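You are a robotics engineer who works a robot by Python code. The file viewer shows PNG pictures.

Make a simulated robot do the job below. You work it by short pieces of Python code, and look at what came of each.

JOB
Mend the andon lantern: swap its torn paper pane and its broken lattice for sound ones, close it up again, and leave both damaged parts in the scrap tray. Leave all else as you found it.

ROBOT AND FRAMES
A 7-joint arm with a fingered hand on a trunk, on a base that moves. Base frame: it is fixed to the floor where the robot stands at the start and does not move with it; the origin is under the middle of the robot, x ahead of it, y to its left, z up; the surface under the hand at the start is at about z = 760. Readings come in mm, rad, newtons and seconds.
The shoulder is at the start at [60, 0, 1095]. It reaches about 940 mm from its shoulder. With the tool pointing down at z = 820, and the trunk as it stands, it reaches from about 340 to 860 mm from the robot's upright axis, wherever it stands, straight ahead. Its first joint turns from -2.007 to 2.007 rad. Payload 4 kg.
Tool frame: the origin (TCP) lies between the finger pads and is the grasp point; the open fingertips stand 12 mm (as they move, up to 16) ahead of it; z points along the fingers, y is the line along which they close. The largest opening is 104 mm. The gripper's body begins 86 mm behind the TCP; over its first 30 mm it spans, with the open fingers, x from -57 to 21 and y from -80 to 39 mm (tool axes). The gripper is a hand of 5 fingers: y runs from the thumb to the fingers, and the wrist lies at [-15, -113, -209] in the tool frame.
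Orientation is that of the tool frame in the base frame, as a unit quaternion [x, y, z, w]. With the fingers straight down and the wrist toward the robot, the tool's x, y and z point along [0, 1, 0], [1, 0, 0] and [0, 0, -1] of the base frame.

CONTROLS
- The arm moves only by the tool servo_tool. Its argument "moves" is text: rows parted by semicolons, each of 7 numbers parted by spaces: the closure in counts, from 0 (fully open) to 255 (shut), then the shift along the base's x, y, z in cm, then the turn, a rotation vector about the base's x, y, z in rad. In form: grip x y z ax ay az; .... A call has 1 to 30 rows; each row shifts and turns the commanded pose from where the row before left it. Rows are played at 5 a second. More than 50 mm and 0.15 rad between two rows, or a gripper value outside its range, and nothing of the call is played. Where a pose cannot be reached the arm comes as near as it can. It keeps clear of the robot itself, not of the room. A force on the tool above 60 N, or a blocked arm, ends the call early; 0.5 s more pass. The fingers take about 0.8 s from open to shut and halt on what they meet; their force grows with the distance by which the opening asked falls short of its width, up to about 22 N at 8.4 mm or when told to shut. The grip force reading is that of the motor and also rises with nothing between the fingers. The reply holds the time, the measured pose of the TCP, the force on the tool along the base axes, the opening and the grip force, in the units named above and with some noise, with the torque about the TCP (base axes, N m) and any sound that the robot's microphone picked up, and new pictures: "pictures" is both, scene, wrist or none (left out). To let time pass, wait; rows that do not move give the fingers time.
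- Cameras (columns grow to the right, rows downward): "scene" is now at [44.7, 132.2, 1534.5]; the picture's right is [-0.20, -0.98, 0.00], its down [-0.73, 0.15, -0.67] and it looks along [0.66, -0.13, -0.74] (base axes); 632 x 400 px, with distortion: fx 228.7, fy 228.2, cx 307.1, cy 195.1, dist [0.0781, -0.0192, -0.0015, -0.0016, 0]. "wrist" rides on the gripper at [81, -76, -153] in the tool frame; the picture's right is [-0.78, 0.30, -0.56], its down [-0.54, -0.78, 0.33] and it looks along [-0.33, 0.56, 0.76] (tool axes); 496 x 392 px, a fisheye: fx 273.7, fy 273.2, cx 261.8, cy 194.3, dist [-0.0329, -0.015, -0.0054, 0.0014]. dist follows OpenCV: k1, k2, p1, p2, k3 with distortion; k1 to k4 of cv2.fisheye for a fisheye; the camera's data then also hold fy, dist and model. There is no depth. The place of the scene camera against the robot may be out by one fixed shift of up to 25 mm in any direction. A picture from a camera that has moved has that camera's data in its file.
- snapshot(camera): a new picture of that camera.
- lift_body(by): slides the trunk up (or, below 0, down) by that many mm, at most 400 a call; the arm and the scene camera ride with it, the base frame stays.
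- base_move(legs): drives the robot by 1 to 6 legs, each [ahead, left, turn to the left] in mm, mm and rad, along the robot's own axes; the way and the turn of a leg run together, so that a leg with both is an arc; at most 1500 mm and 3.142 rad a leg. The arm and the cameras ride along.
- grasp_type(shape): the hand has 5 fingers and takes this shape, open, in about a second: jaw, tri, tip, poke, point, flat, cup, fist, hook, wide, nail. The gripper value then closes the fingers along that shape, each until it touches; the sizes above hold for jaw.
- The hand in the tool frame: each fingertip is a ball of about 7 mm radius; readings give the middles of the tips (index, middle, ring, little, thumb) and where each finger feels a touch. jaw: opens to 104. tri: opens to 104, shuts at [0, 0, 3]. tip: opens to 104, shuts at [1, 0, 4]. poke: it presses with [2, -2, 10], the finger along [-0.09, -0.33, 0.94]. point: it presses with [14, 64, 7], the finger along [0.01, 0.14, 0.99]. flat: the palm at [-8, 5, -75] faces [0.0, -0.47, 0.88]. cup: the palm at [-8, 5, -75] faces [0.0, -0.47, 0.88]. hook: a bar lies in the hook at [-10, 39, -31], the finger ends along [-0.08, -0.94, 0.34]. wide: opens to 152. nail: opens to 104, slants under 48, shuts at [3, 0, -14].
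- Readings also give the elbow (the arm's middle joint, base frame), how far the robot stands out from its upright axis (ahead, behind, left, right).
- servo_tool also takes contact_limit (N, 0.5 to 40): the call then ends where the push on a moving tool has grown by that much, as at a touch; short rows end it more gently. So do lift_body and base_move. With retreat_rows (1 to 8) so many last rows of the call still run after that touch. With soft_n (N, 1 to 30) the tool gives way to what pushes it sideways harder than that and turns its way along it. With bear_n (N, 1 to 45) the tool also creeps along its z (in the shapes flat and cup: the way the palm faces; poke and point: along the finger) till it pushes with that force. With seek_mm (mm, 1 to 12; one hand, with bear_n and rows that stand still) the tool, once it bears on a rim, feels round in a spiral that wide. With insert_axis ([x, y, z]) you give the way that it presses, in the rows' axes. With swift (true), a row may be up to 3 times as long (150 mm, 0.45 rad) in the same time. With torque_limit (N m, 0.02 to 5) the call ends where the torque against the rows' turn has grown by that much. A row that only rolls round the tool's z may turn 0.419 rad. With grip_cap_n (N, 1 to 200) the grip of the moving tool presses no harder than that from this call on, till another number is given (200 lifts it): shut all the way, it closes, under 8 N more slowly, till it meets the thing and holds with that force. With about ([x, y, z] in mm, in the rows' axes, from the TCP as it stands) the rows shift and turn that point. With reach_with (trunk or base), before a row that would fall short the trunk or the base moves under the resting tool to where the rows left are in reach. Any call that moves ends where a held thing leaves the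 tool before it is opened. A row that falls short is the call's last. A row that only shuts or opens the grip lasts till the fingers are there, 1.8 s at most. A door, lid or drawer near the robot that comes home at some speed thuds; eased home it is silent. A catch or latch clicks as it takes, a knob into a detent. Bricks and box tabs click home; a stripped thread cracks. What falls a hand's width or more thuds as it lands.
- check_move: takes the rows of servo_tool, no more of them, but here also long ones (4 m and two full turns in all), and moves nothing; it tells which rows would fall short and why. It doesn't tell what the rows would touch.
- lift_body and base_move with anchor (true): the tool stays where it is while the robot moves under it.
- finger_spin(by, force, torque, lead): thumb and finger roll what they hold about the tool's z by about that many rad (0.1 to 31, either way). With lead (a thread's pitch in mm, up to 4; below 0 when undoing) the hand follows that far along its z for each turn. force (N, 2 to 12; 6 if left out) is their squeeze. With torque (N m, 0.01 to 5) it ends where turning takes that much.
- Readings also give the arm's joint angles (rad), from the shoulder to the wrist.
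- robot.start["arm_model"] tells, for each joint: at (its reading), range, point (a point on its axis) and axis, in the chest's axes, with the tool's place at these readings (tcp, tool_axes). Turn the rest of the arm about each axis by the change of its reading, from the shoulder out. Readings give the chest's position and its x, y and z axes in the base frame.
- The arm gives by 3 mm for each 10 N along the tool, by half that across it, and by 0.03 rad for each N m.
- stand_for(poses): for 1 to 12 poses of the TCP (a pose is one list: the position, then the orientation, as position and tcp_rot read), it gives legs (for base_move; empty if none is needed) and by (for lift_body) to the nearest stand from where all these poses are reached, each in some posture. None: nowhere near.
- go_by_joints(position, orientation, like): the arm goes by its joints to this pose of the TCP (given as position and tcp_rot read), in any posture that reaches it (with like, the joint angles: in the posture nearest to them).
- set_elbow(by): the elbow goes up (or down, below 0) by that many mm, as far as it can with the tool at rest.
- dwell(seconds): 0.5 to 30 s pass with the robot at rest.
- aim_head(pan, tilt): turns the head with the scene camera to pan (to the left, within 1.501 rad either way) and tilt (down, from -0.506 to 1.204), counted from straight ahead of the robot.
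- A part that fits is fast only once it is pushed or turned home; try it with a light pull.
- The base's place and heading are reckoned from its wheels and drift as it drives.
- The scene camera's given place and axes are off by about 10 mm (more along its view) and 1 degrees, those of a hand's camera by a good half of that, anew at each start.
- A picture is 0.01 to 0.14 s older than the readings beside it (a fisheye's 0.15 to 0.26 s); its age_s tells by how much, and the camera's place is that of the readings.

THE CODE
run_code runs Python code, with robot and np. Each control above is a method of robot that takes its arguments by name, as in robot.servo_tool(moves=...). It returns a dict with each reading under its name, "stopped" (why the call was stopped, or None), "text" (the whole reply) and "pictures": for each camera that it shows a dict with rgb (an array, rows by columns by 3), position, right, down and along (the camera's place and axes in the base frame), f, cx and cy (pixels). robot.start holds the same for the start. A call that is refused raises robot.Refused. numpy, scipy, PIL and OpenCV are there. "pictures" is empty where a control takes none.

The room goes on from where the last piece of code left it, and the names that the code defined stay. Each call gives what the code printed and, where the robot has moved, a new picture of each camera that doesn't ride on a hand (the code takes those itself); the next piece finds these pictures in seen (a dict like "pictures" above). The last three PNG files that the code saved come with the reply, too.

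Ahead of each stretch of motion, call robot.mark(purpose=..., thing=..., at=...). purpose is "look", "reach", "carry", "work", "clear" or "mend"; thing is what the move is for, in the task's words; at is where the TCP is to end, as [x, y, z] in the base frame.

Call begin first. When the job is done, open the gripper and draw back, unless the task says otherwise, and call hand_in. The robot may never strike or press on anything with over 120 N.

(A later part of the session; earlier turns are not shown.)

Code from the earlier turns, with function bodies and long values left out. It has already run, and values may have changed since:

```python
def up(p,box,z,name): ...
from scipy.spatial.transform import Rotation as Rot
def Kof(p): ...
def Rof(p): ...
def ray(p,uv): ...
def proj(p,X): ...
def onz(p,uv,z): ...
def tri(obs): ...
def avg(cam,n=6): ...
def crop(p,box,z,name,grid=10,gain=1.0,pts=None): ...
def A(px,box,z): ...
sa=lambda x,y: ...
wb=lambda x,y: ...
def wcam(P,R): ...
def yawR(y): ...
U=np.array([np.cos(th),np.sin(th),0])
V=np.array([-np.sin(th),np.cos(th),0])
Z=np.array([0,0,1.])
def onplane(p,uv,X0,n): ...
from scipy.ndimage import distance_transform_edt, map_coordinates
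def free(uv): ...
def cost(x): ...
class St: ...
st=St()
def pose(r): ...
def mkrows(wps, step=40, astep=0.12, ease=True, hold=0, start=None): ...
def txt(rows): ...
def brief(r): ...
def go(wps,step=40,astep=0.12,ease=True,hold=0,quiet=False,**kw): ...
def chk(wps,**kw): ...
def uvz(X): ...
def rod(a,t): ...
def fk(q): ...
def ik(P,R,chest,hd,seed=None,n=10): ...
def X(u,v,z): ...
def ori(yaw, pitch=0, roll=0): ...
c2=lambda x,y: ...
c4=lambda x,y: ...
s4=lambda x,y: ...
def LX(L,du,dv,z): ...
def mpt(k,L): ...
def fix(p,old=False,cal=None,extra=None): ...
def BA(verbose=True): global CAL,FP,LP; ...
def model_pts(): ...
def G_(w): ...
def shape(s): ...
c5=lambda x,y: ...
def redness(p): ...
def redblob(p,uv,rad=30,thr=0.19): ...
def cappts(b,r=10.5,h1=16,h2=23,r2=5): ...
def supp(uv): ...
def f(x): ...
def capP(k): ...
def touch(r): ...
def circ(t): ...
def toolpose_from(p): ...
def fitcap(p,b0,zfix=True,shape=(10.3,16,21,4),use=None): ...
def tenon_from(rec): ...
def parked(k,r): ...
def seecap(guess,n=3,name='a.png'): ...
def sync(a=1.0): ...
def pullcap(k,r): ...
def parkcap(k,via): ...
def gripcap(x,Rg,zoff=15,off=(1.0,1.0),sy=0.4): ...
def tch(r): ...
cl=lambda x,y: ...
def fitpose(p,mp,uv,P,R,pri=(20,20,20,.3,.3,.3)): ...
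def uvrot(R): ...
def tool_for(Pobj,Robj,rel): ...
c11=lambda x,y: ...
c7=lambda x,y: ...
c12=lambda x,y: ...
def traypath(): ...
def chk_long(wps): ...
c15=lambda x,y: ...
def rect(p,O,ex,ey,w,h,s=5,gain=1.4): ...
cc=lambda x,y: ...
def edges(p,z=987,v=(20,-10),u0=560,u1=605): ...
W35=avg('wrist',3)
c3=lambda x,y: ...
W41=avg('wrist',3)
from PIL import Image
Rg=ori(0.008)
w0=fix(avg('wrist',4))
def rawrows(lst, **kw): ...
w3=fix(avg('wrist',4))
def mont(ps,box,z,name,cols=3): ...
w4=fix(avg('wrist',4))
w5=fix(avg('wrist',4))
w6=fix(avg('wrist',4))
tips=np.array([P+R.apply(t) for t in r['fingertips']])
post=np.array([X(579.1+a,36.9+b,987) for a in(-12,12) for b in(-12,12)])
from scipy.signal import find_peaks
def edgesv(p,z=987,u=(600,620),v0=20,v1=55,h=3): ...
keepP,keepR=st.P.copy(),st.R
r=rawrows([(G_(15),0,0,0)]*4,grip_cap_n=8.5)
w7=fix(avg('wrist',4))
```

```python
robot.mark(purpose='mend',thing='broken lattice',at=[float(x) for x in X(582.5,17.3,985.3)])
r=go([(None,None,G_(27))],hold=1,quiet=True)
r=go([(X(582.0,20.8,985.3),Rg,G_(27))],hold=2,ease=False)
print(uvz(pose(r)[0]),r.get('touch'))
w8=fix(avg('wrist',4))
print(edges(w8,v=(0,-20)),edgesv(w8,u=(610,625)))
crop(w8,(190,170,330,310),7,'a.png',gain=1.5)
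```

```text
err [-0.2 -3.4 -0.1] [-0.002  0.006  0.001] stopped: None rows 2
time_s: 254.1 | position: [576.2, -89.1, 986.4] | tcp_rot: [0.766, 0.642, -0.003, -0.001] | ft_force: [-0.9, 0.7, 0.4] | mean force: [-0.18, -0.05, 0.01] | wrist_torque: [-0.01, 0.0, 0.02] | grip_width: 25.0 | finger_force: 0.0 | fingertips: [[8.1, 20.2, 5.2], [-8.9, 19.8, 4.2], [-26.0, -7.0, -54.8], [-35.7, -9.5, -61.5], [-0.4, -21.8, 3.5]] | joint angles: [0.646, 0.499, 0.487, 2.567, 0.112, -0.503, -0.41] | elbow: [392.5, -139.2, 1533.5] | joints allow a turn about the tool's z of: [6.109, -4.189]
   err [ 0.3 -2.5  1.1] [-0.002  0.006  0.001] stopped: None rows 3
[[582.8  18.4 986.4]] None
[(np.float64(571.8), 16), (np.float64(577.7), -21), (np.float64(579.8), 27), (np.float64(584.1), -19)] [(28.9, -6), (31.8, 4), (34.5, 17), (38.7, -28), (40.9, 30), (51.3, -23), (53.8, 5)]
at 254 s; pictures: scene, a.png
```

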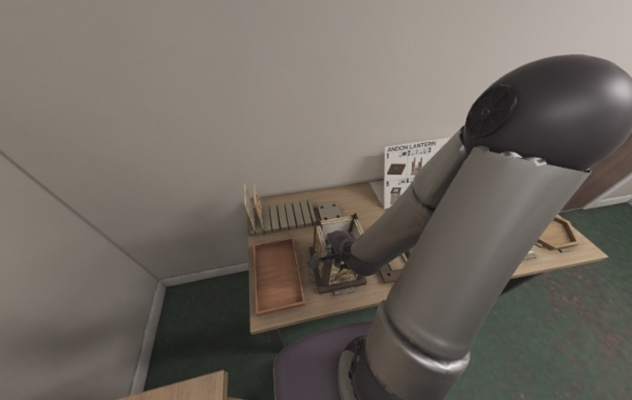

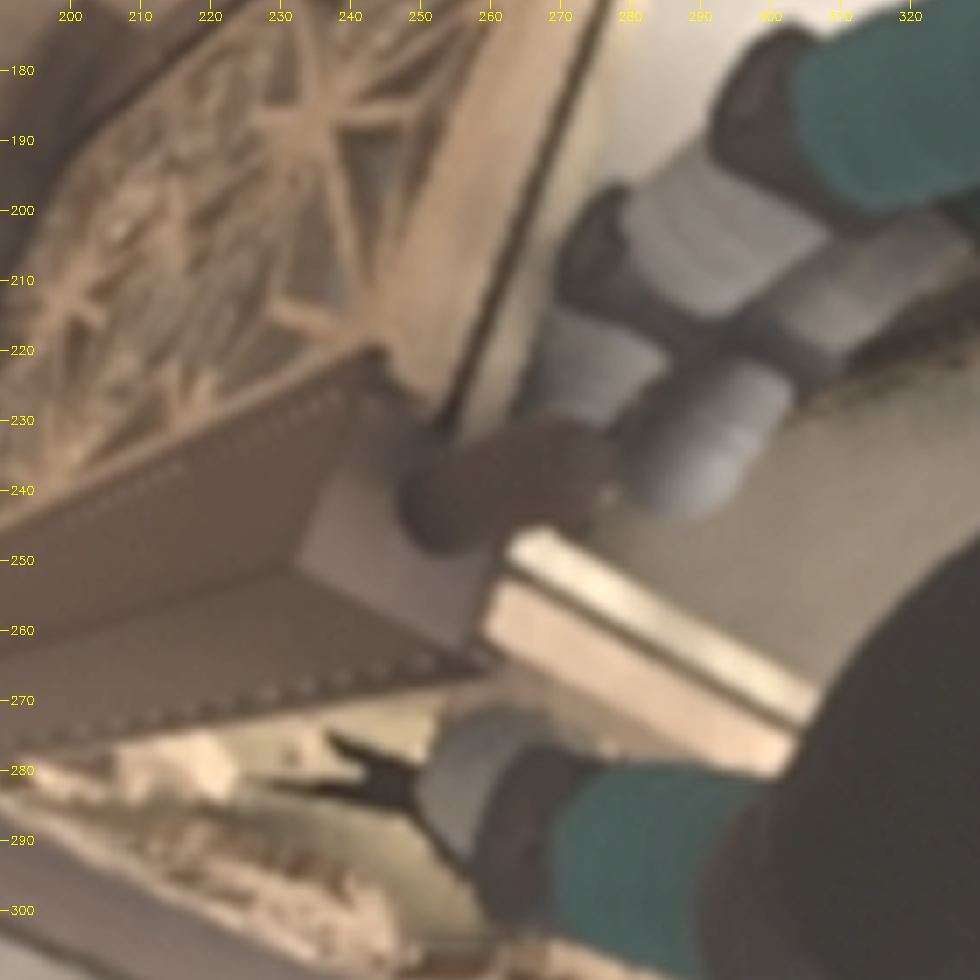

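```python
for nm,px in dict(ob=(244,219.5),of=(232.3,250.5),inf=(260.5,266.5),latTL_out=(259,260.5),pap_in=(266,245)).items():
    print(nm,[uvz(onz(w8,px,z)).round(1) for z in (987,)])
r=go([(X(581.3,20.3,984.6),Rg,G_(27))],hold=0,ease=False,quiet=True)
keepP,keepR=st.P.copy(),st.R
r=rawrows([(G_(17.5),0,0,0)]*4,grip_cap_n=8.5)
st.P,st.R=keepP,keepR
w9=fix(avg('wrist',4))
print(edges(w9,v=(0,-20)),edgesv(w9,u=(610,625)))
crop(w9,(190,170,330,310),7,'a.png',gain=1.5)
```

```text
ob [array([[591.6,  49.2, 987. ]])]
of [array([[568.2,  48.7, 987. ]])]
inf [array([[568.1,  25.9, 987. ]])]
latTL_out [array([[571.4,  28.5, 987. ]])]
pap_in [array([[583.9,  27.3, 987. ]])]
   err [-0.4 -2.  -0.2] [-0.002  0.006  0.001] stopped: None rows 1
t 256.4 uvz [[581.   18.  984.4]] F [[0.2 0.4 0.6]] mean [[-0.2  0.   0. ]] w 19.5 f 6.5 stop None
  tips [[9.2, 17.5, 3.4], [-8.0, 11.7, 2.2], [-25.4, -5.0, -65.0], [-36.4, -6.0, -70.0], [0.9, -14.8, 2.2]] touch [[8.9, 11.8, 4.3], None, None, None, [1.1, -9.3, 3.2]]
[(np.float64(576.2), 13), (np.float64(579.3), -13), (np.float64(581.5), 22), (np.float64(585.8), -17)] [(30.1, -4), (35.2, 12), (39.0, -30), (41.0, 31), (51.3, -24), (53.2, 4)]
at 256 s; pictures: scene, a.png
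```

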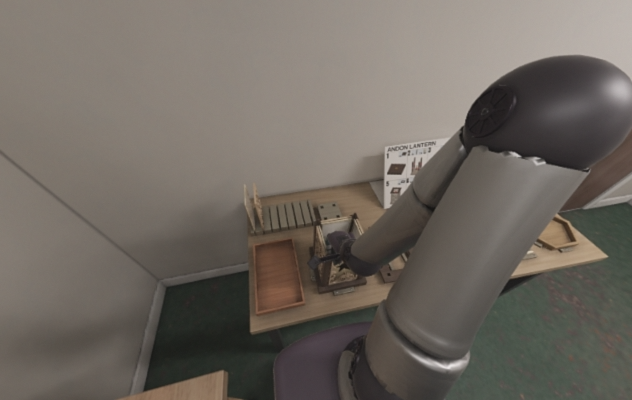

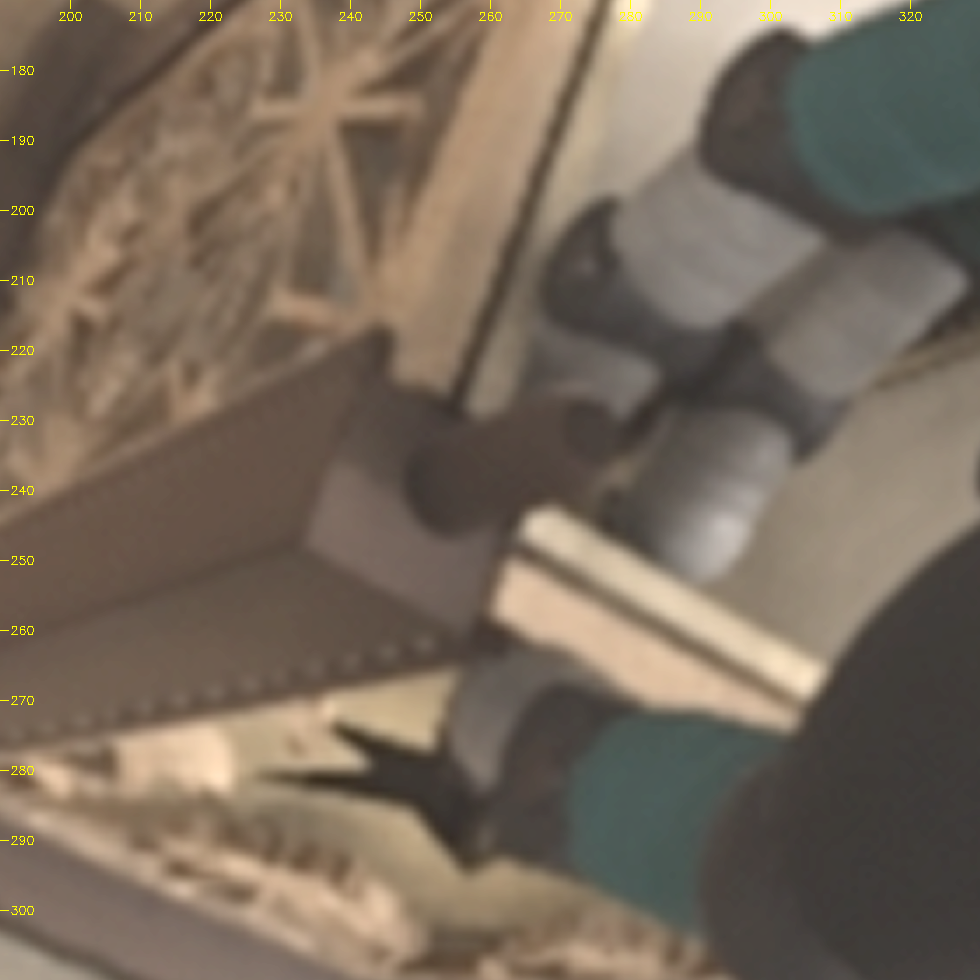

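```python
robot.mark(purpose='work',thing='broken lattice',at=[float(x) for x in X(581,18,998.6)])
r=go([(X(581.6,20.3,999.0),Rg,G_(17.5))],step=4,hold=3)
print(uvz(pose(r)[0]))
w10=fix(avg('wrist',4))
print(edges(w10,z=1001,v=(0,-20)))
crop(w10,(150,150,350,330),5,'a.png',gain=1.4)
```

```text
time_s: 257.9 | position: [575.9, -89.5, 995.7] | tcp_rot: [0.767, 0.642, -0.003, -0.002] | ft_force: [-0.3, -0.4, 0.1] | wrist_torque: [0.01, -0.02, 0.0] | grip_width: 17.5 | finger_force: 0.0 | fingertips: [[9.0, 16.1, 3.3], [-8.9, 15.4, 4.9], [-25.6, -6.8, -56.3], [-37.6, -8.3, -61.4], [-0.3, -17.3, 3.1]] | joint angles: [0.66, 0.443, 0.504, 2.569, 0.108, -0.45, -0.389] | elbow: [378.2, -130.5, 1541.6] | joints allow a turn about the tool's z of: [6.109, -4.189] | stopped in row 6: the held thing left the tool; the commanded pose is now the measured one
   err [ 0.5 -2.5 -3.3] [-0.001  0.007  0.   ] stopped: stopped in row 6: the held thing left the tool; the commanded pose is now the measured one rows 8
[[582.5  18.  995.7]]
[(np.float64(576.4), 15), (np.float64(578.6), -10)]
at 258 s; pictures: scene, a.png
```

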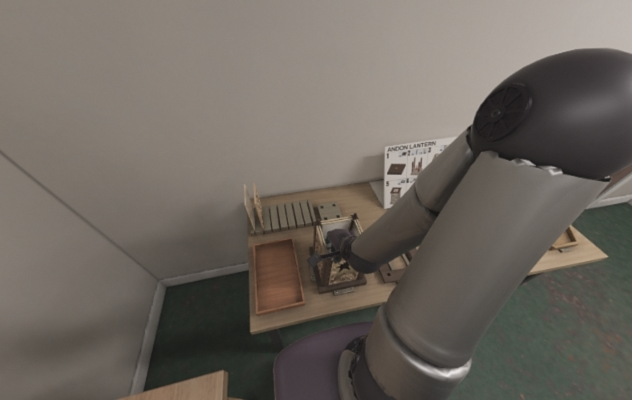

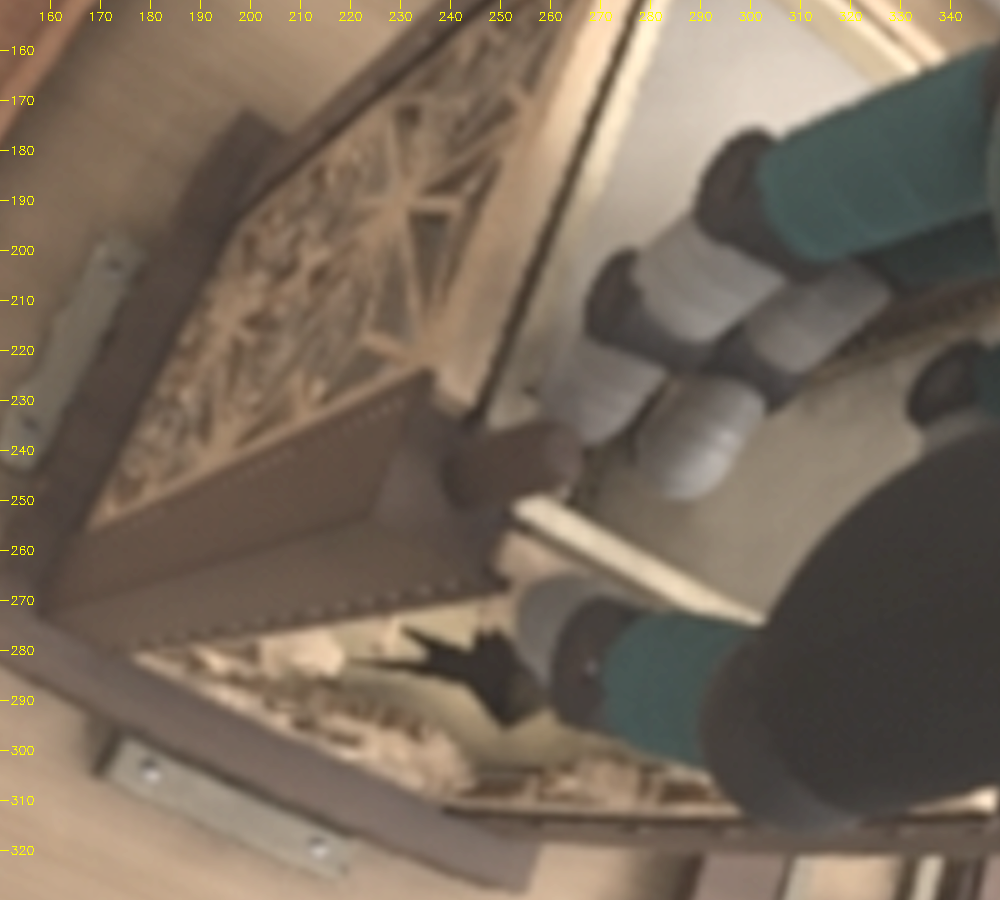

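```python
print(edges(w10,z=987,v=(0,-20)),edgesv(w10,u=(610,625)))
robot.mark(purpose='mend',thing='broken lattice',at=[float(x) for x in X(581,18,984.4)])
r=go([(X(581.8,17.8,994),Rg,G_(27)),(X(581.2,18,984.4),Rg,G_(27))],step=5,hold=2,contact_limit=4)
print(uvz(pose(r)[0]),r.get('touch'))
w11=fix(avg('wrist',4))
print(edges(w11,v=(0,-20)),edgesv(w11,u=(610,625)))
crop(w11,(190,170,330,310),7,'a.png',gain=1.5)
```

```text
[(np.float64(580.7), 23), (np.float64(584.9), -25)] [(20.3, -3), (23.1, -3), (29.1, 24), (38.0, -28), (40.5, 31), (50.5, -23), (52.7, 11), (54.6, -9)]
time_s: 259.3 | position: [574.6, -88.8, 985.5] | tcp_rot: [0.767, 0.642, -0.001, 0.002] | ft_force: [-0.5, -0.2, -0.2] | mean force: [0.07, -0.16, 0.28] | wrist_torque: [0.01, -0.01, 0.0] | grip_width: 25.3 | finger_force: 0.2 | fingertips: [[8.4, 21.2, 3.5], [-8.2, 20.5, 3.9], [-25.0, -7.1, -54.5], [-36.9, -10.1, -61.6], [-0.6, -21.9, 2.8]] | joint angles: [0.648, 0.504, 0.483, 2.574, 0.099, -0.52, -0.405] | elbow: [391.3, -139.3, 1531.9] | joints allow a turn about the tool's z of: [6.109, -4.189]
   err [0.  0.4 1.1] [-0.004 -0.001  0.   ] stopped: None rows 6
[[581.1  18.4 985.5]] None
[(np.float64(570.6), 17), (np.float64(577.0), -22), (np.float64(579.4), 30), (np.float64(583.6), -20)] [(27.3, -4), (28.7, -6), (31.0, 5), (34.4, 14), (38.4, -29), (40.4, 32), (50.6, -25), (52.7, 7)]
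at 259 s; pictures: scene, a.png
```

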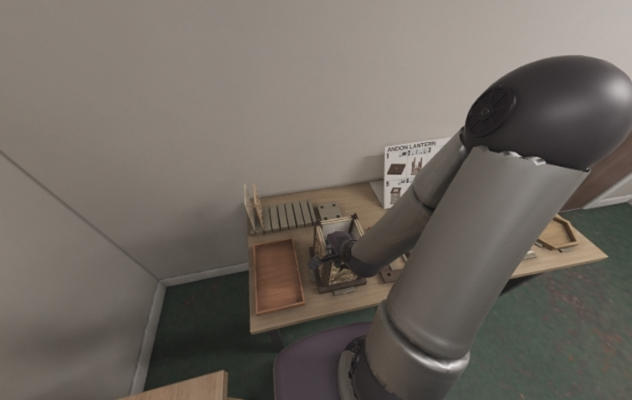

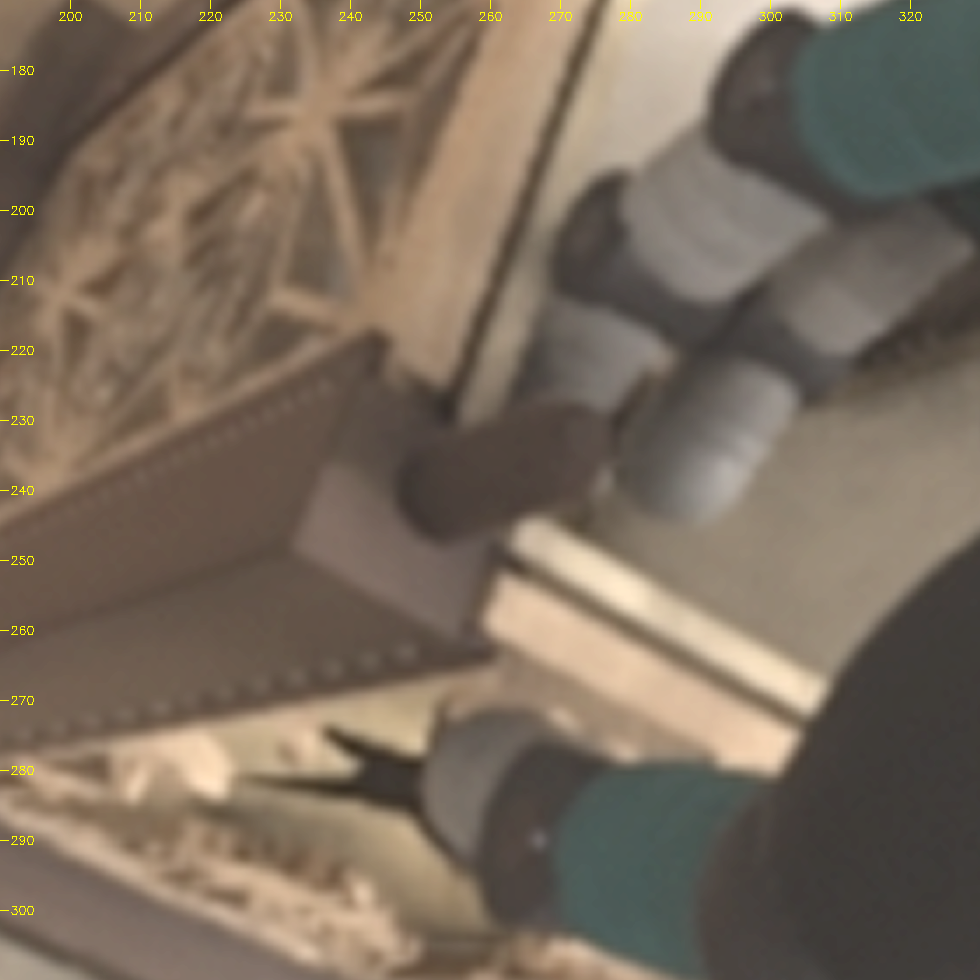

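```python
def rawkeep(lst,**kw):
    kp,kr=st.P.copy(),st.R
    r=rawrows(lst,**kw)
    if not r['stopped'] and 'bear_n' not in kw:
        st.P=kp+sum(du*U+dv*V+dz*Z for g,du,dv,dz in lst); st.R=kr
    return r
robot.mark(purpose='work',thing='broken lattice',at=[float(x) for x in X(581,18.4,988.5)])
r=rawkeep([(G_(27),0,0.4,-1.2)]+[(G_(17),0,0,0)]*4,grip_cap_n=8.5)
wa=fix(avg('wrist',4))
r=rawkeep([(G_(17),0,0,1.3)]*3+[(G_(17),0,0,0)]*3)
wb_=fix(avg('wrist',4))
mont([wa,wb_],(220,190,330,300),6,'a.png',cols=2)
print(edges(wa,v=(0,-20)),edges(wb_,v=(0,-20)))
```

```text
t 261.3 uvz [[581.5  17.5 984.3]] F [[-1.1 -0.6  0.9]] mean [[-0.5  0.  -0.5]] w 16.8 f 0.0 stop None
  tips [[9.6, 16.3, 3.7], [-9.2, 14.1, 3.0], [-24.4, -7.3, -60.0], [-35.9, -8.1, -66.1], [-0.4, -15.7, 2.5]] touch [[9.2, 10.9, 3.1], None, None, None, [0.0, -8.6, 2.2]]
t 263.2 uvz [[581.4  18.1 988.3]] F [[-0.7 -0.4 -0.8]] mean [[-0.2 -0.2 -0.7]] w 18.0 f 0.1 stop None
  tips [[8.8, 16.1, 4.0], [-9.3, 14.7, 4.4], [-25.3, -7.0, -55.9], [-35.5, -8.5, -62.1], [-0.4, -17.3, 2.8]] touch [[8.9, 10.1, 3.9], None, None, None, [-0.3, -9.6, 4.6]]
[(np.float64(576.4), 13), (np.float64(579.2), -14), (np.float64(581.2), 26), (np.float64(585.4), -20)] [(np.float64(574.4), 11), (np.float64(576.6), -7), (np.float64(578.6), 28), (np.float64(582.9), -21)]
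at 263 s; pictures: scene, _t.png, a.png
```

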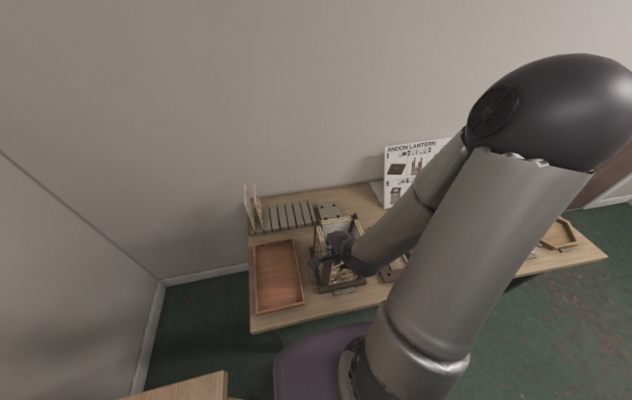

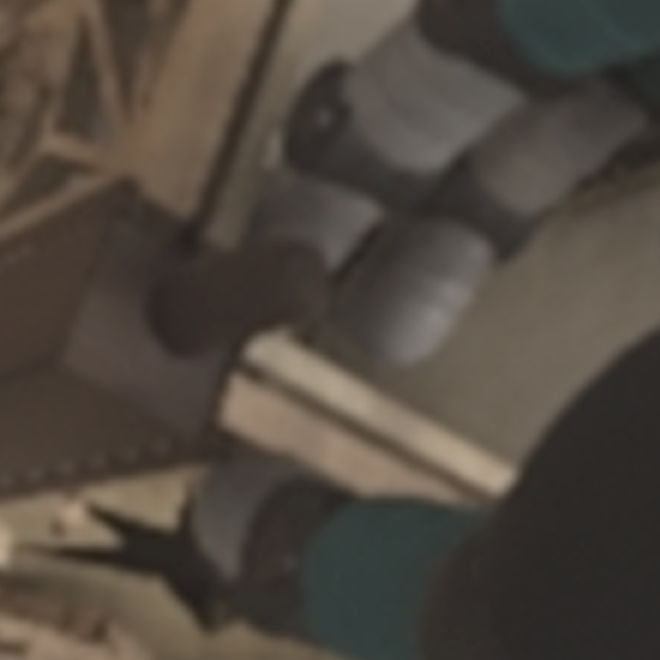

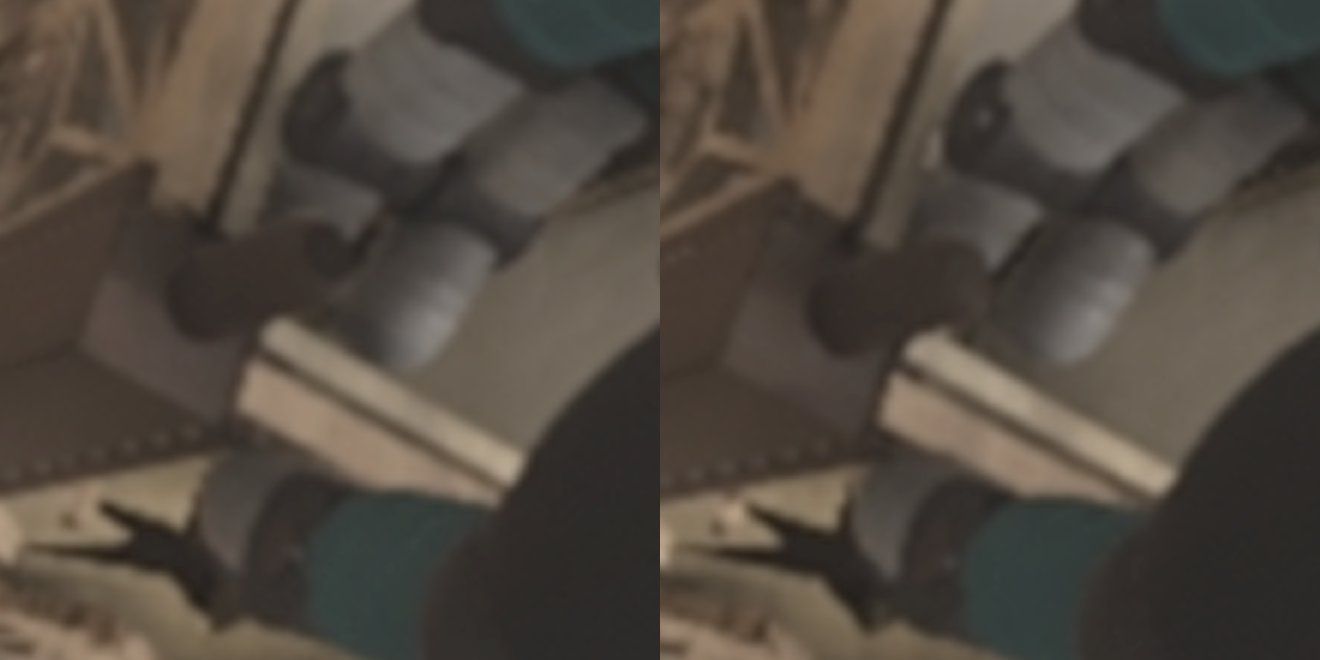

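```python
import os
if os.path.exists('_t.png'): os.remove('_t.png')
def mont(ps,box,z,name,cols=3,gain=1.3):
    ims=[]
    for p in ps:
        crop(p,box,z,'/tmp/_t.bmp',grid=0,gain=gain); ims.append(np.array(Image.open('/tmp/_t.bmp')))
    while len(ims)%cols: ims.append(ims[0]*0)
    Image.fromarray(np.vstack([np.hstack(ims[i:i+cols]) for i in range(0,len(ims),cols)])).save(name)
robot.mark(purpose='mend',thing='broken lattice',at=[float(x) for x in X(581,18.2,984.4)])
r=rawkeep([(G_(22),0,0,0),(G_(22),-0.4,0.3,-2.0),(G_(22),0,0,-2.0),(G_(22),0,0,0)])
r=rawkeep([(G_(14.5),0,0,0)]*5,grip_cap_n=4)
wa=fix(avg('wrist',4))
r=robot.dwell(seconds=0.5); print(r['grip_width'],r['finger_force'],r['fingertips'],r.get('touch'))
crop(wa,(190,170,330,310),7,'a.png',gain=1.5)
```

```text
t 264.1 uvz [[581.6  18.2 984.4]] F [[-0.5 -0.8 -0.1]] mean None w 23.6 f 0.1 stop None
  tips [[9.2, 18.2, 3.3], [-9.1, 17.5, 3.9], [-25.3, -7.0, -55.9], [-35.5, -8.5, -62.1], [-0.7, -19.0, 2.7]] touch None
t 266.1 uvz [[581.5  18.3 984.4]] F [[-0.4 -1.  -0.5]] mean [[-0.2 -0.1  0.1]] w 17.9 f 4.6 stop None
  tips [[7.8, 16.7, 4.0], [-9.2, 13.6, 3.3], [-24.3, -4.1, -61.8], [-35.9, -6.5, -68.0], [0.1, -16.1, 2.7]] touch [[7.7, 10.9, 4.1], None, None, None, [0.6, -9.4, 3.6]]
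17.9 3.9 [[7.8, 16.7, 4.0], [-9.2, 13.6, 3.3], [-24.3, -4.1, -61.8], [-35.9, -6.5, -68.0], [0.1, -16.1, 2.7]] [[9.4, 10.7, 4.3], None, None, None, [0.1, -8.5, 3.5]]
at 267 s; pictures: scene, a.png
```

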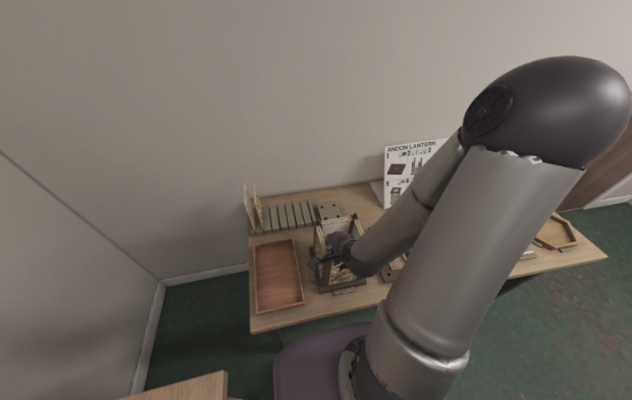

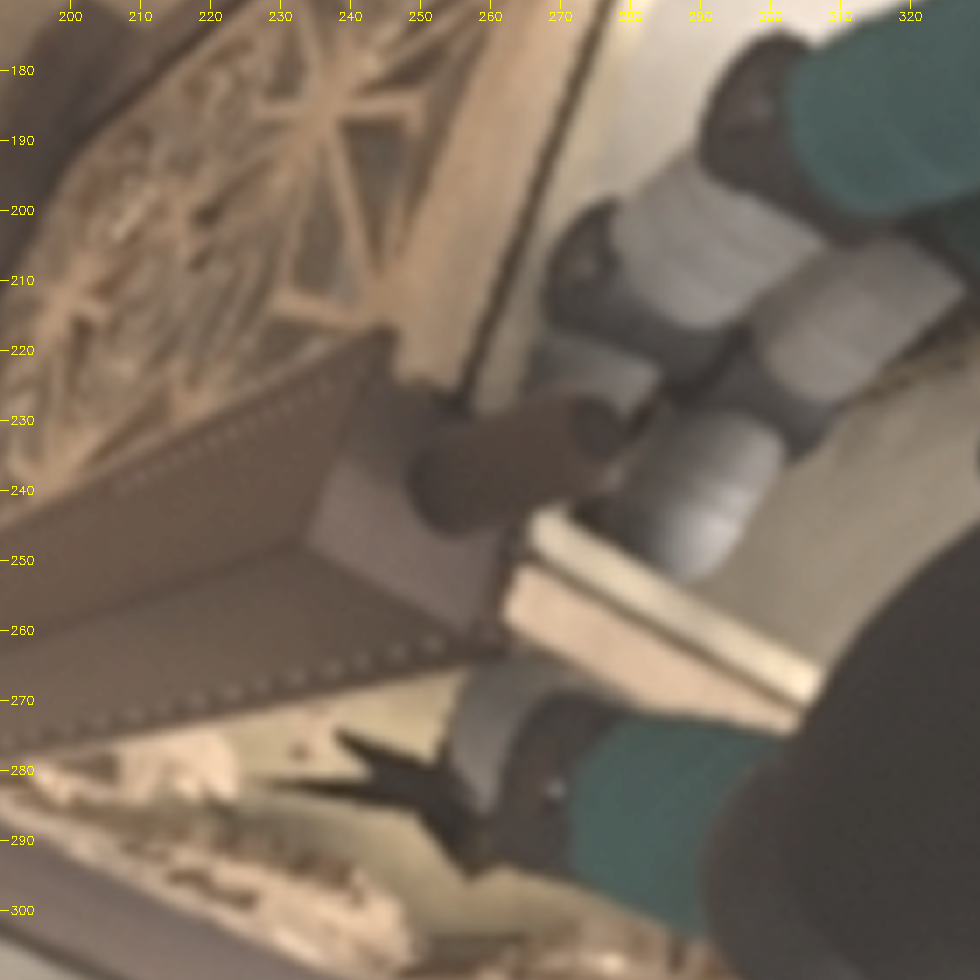

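```python
robot.mark(purpose='work',thing='broken lattice',at=[float(x) for x in X(581.5,18.3,998.6)])
g=G_(14.5)
r=rawkeep([(g,0,0,1.25)]*4+[(g,0,0,0)]*3)
wb_=fix(avg('wrist',4))
mont([wa,wb_],(220,190,330,300),6,'a.png',cols=2)
```

```text
t 268.1 uvz [[582.7  17.9 989.1]] F [[-0.9 -1.  -0.5]] mean [[-0.3 -0.2 -0.7]] w 17.8 f 3.6 stop None
  tips [[7.8, 16.7, 4.0], [-9.2, 13.6, 3.3], [-24.3, -4.1, -61.8], [-35.9, -6.5, -68.0], [0.1, -16.1, 2.7]] touch [[8.8, 10.9, 4.2], None, None, None, [0.4, -9.2, 3.4]]
at 268 s; pictures: scene, a.png
```

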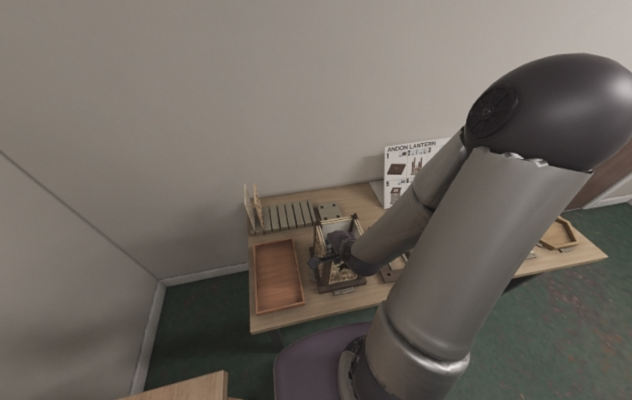

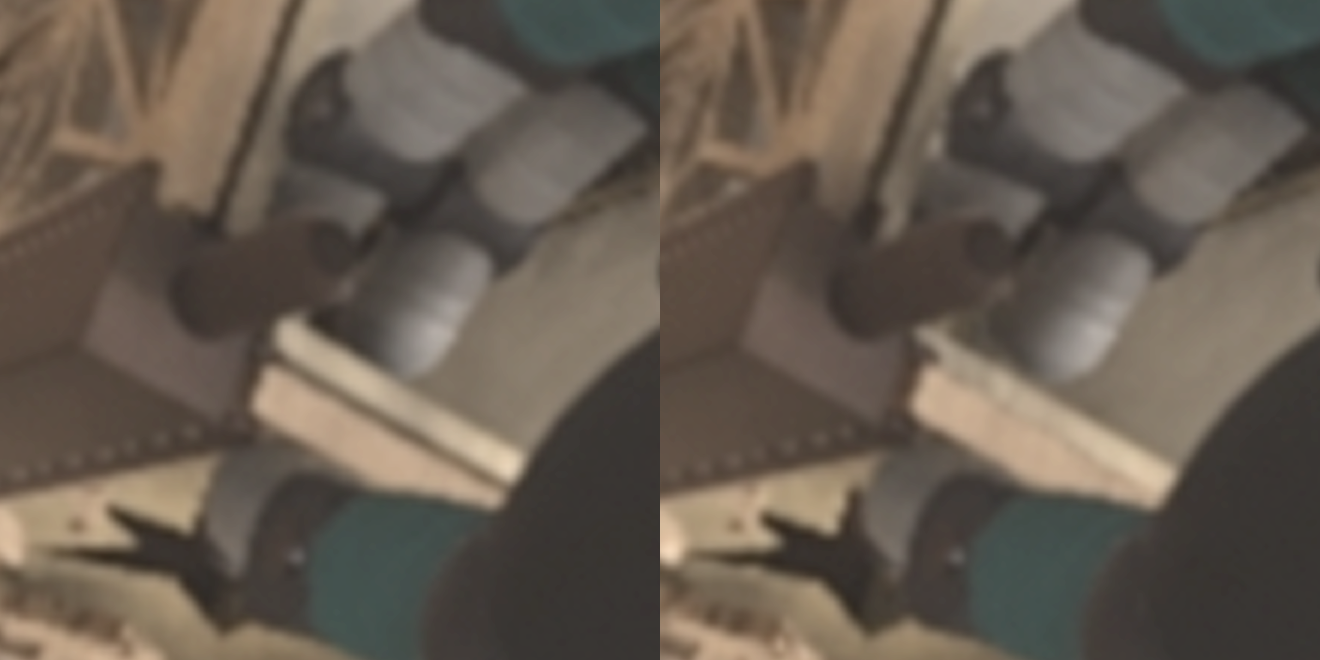

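```python
r=rawkeep([(g,-0.2,0,1.6)]*6+[(g,0,0,0)]*3)
wc=fix(avg('wrist',4))
mont([wb_,wc],(220,190,330,300),6,'a.png',cols=2)
crop(wc,(140,140,380,330),4,'b.png',gain=1.4)
```

```text
t 270.2 uvz [[582.   18.1 996.8]] F [[-0.5 -0.2 -0.2]] mean [[-0.2 -0.1 -0.6]] w 17.6 f 3.8 stop None
  tips [[7.6, 16.5, 4.0], [-9.2, 13.6, 3.3], [-24.3, -4.1, -61.8], [-35.9, -6.5, -68.0], [0.1, -16.1, 2.7]] touch [[7.7, 11.0, 3.8], None, None, None, [0.0, -9.0, 2.1]]
at 270 s; pictures: scene, a.png, b.png
```

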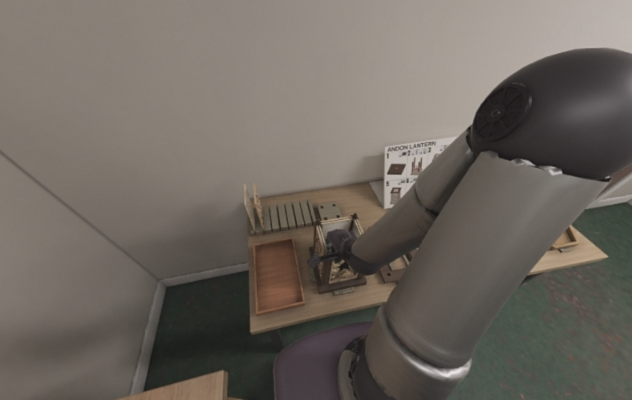

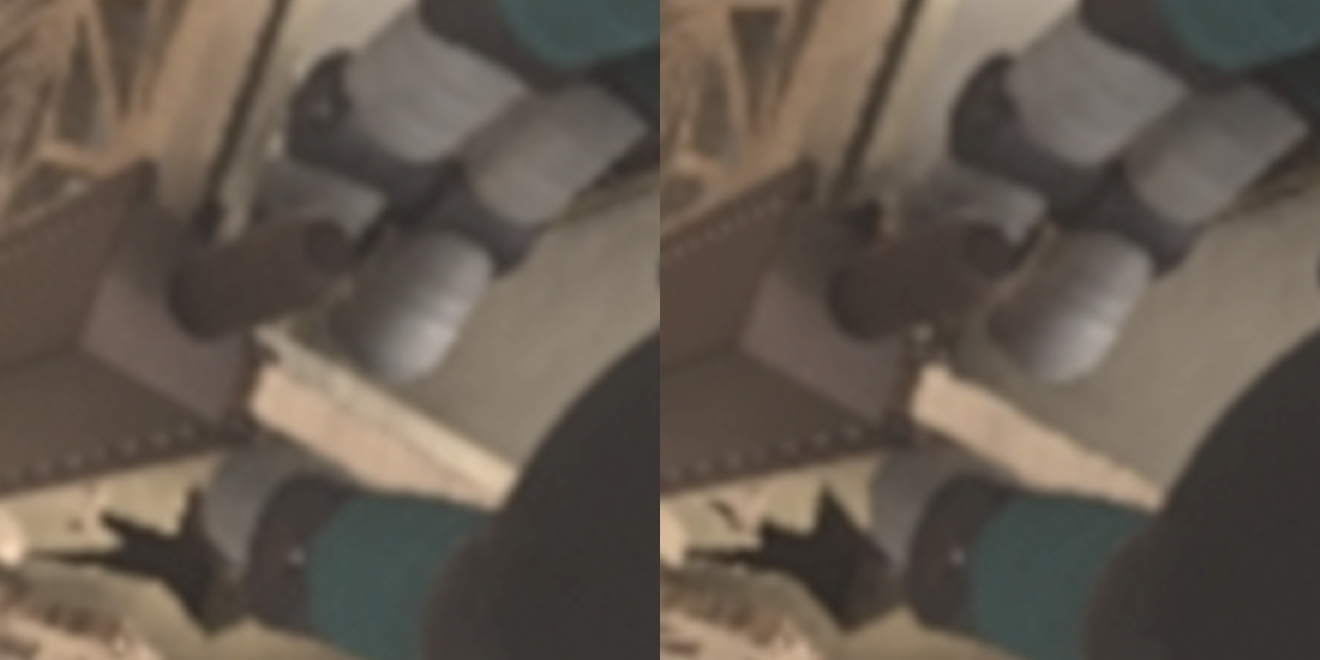

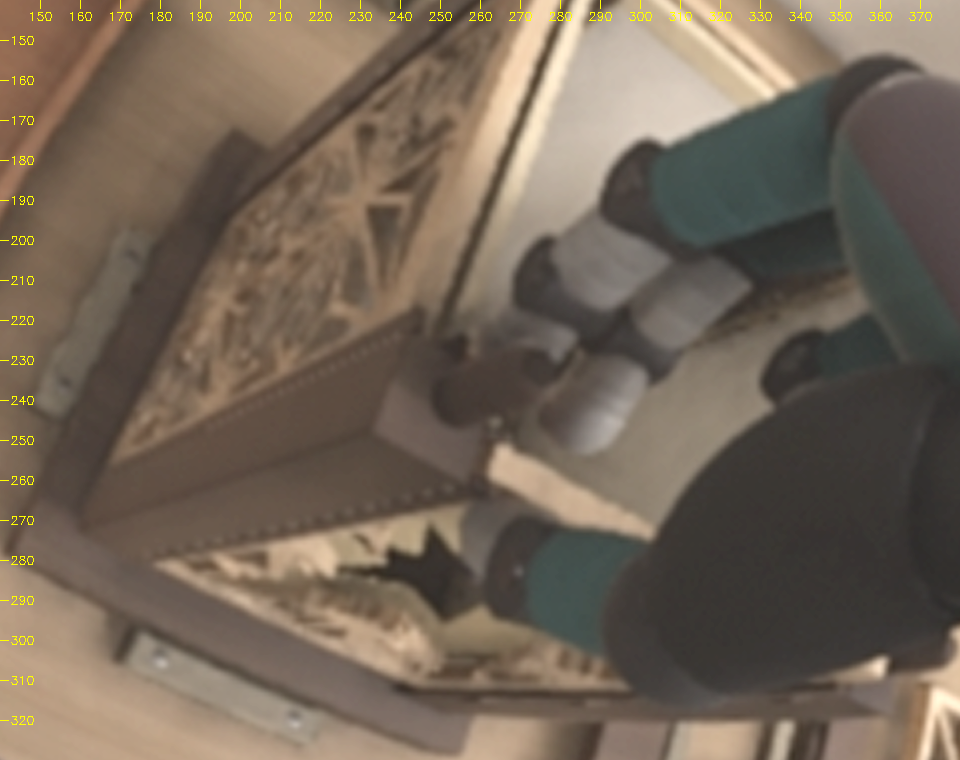

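```python
r=rawkeep([(g,0,0,1.0)]*2+[(g,0,0,0)]*2)
r=rawkeep([(255,0,0,0)]*5,grip_cap_n=4)
wd=fix(avg('wrist',4))
mont([wc,wd],(220,190,330,300),6,'a.png',cols=2)
```

```text
t 271.2 uvz [[580.9  18.9 998.4]] F [[ 0.   0.  -1.5]] mean [[ 0.2 -0.2 -0.6]] w 17.5 f 4.0 stop None
  tips [[9.0, 15.7, 3.4], [-9.2, 13.6, 3.3], [-24.3, -4.1, -61.8], [-35.9, -6.5, -68.0], [0.1, -16.1, 2.7]] touch [[8.1, 10.8, 4.0], None, None, None, [0.3, -8.6, 3.1]]
t 277.3 uvz [[580.7  19.3 998.5]] F [[ 0.7 -1.1 -1.2]] mean [[ 0.1 -0.2 -0.6]] w 18.1 f 4.0 stop None
  tips [[9.4, 16.1, 3.6], [-9.2, 13.6, 3.3], [-24.3, -4.1, -61.8], [-35.9, -6.5, -68.0], [0.1, -16.1, 2.7]] touch [[8.8, 10.8, 3.8], None, None, None, [-0.2, -8.3, 2.7]]
at 278 s; pictures: scene, a.png
```

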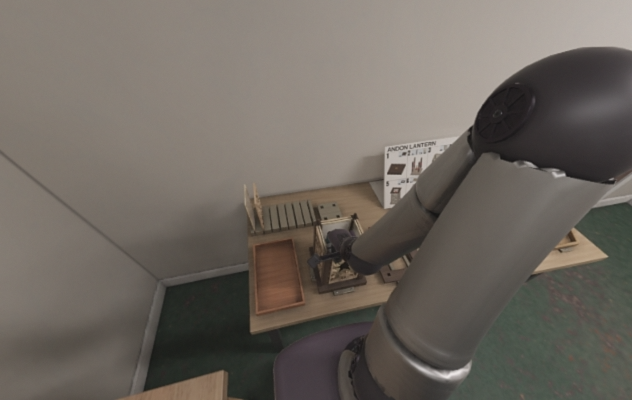

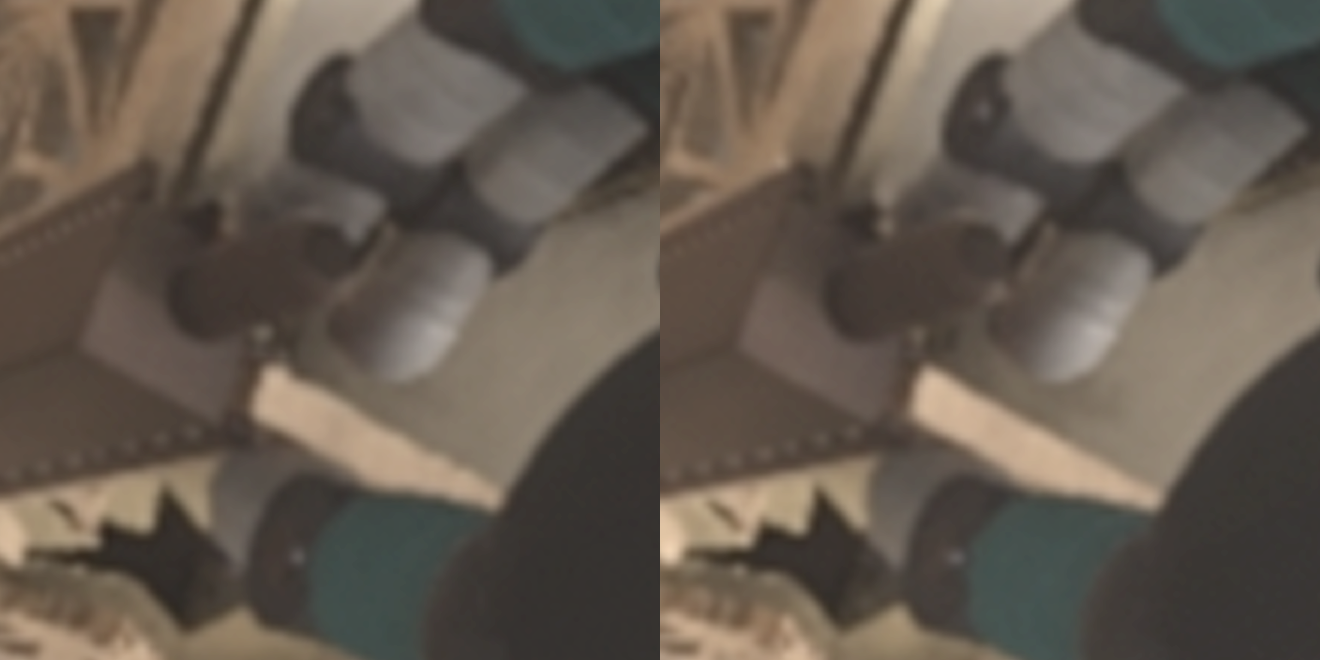

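```python
def yawabout(d,piv_tool=(0,-9,3),extra=(0,0,0)):
    piv=st.P+st.R.apply(piv_tool); Rz=Rot.from_rotvec([0,0,d])
    return (piv+Rz.apply(st.P-piv)+extra[0]*U+extra[1]*V+extra[2]*Z, Rz*st.R, 255)
r=rawkeep([(255,0,0,0)]*2,grip_cap_n=10)
r=go([yawabout(-0.10)],astep=0.03,hold=2)
we=fix(avg('wrist',4))
print(uvz(pose(r)[0]))
crop(we,(180,150,380,330),5,'a.png',gain=1.4)
```

```text
t 281.1 uvz [[580.7  19.3 998.8]] F [[ 0.3  0.5 -0.9]] mean [[-0.1  0.1 -0.4]] w 13.7 f 9.9 stop None
  tips [[9.1, 16.5, 4.0], [-8.4, 6.6, 0.9], [-25.5, -5.4, -65.4], [-37.3, -4.8, -69.8], [0.4, -15.0, 2.7]] touch [[8.8, 12.0, 4.3], None, None, None, [0.1, -7.8, 2.9]]
time_s: 282.7 | position: [572.0, -90.5, 999.4] | tcp_rot: [0.797, 0.604, -0.001, 0.001] | ft_force: [0.0, -0.3, -0.3] | mean force: [-0.1, -0.25, -0.62] | wrist_torque: [-0.01, -0.04, -0.07] | grip_width: 11.3 | finger_force: 10.0 | fingertips: [[8.8, 16.3, 4.2], [-8.6, 6.0, 1.2], [-25.5, -5.4, -65.4], [-37.3, -4.8, -69.8], [-1.8, -12.6, 3.0]] | touch: [[8.9, 12.5, 3.9], -, -, -, [-0.3, -7.6, 2.4]] | joint angles: [0.579, 0.412, 0.473, 2.594, 0.248, -0.487, -0.377] | elbow: [382.6, -110.5, 1550.0] | joints allow a turn about the tool's z of: [5.934, -4.363]
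   err [-0.9 -1.4 -0.3] [-0.003  0.     0.003] stopped: None rows 7
[[578.9  16.3 999.4]]
at 283 s; pictures: scene, a.png
```

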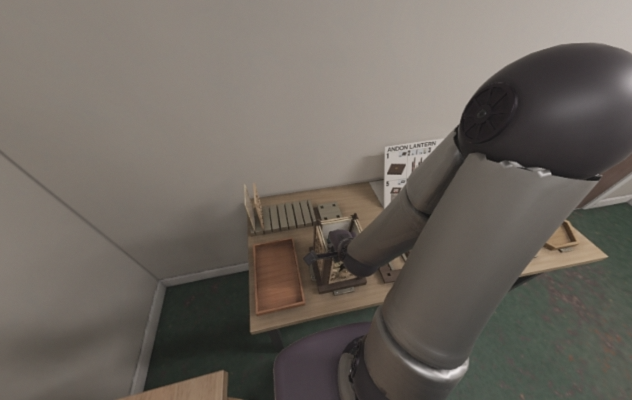

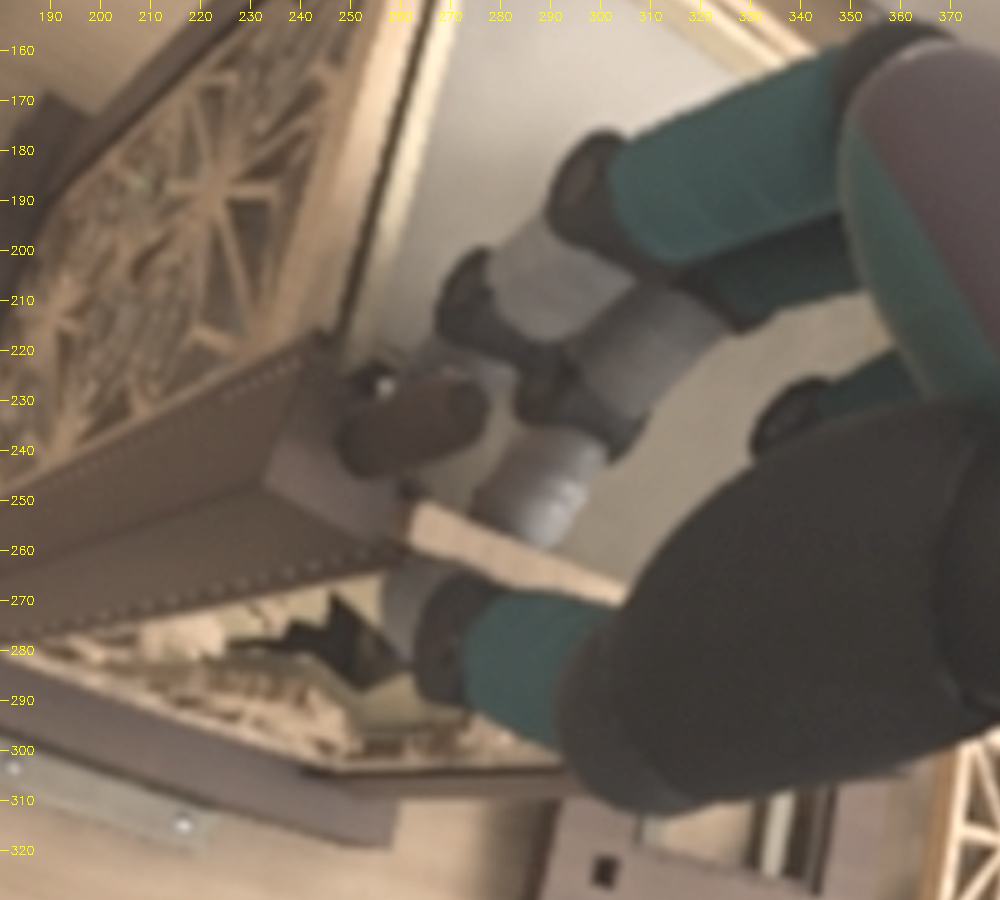

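```python
r=go([yawabout(-0.10,extra=(1.0,1.0,0))],astep=0.03,hold=2)
wf=fix(avg('wrist',4))
print(uvz(pose(r)[0]))
crop(wf,(180,150,380,330),5,'a.png',gain=1.4)
```

```text
time_s: 284.3 | position: [571.8, -90.6, 999.5] | tcp_rot: [0.827, 0.563, -0.002, 0.001] | ft_force: [-0.1, 0.3, -0.4] | mean force: [-0.24, -0.56, -0.18] | wrist_torque: [-0.01, 0.0, -0.06] | grip_width: 11.7 | finger_force: 10.6 | fingertips: [[9.3, 14.6, 4.3], [-9.1, 7.0, 2.0], [-25.5, -5.4, -65.4], [-37.3, -4.8, -69.8], [-1.8, -12.6, 3.0]] | touch: [[9.0, 10.6, 3.6], [-10.0, 0.7, 2.2], -, -, [-0.9, -8.0, 4.1]] | joint angles: [0.485, 0.403, 0.44, 2.595, 0.419, -0.517, -0.387] | elbow: [388.9, -102.1, 1548.4] | joints allow a turn about the tool's z of: [5.934, -4.538]
   err [-2.  -1.4 -0.2] [-0.004  0.002  0.002] stopped: None rows 7
[[578.7  16.1 999.5]]
at 284 s; pictures: scene, a.png
```

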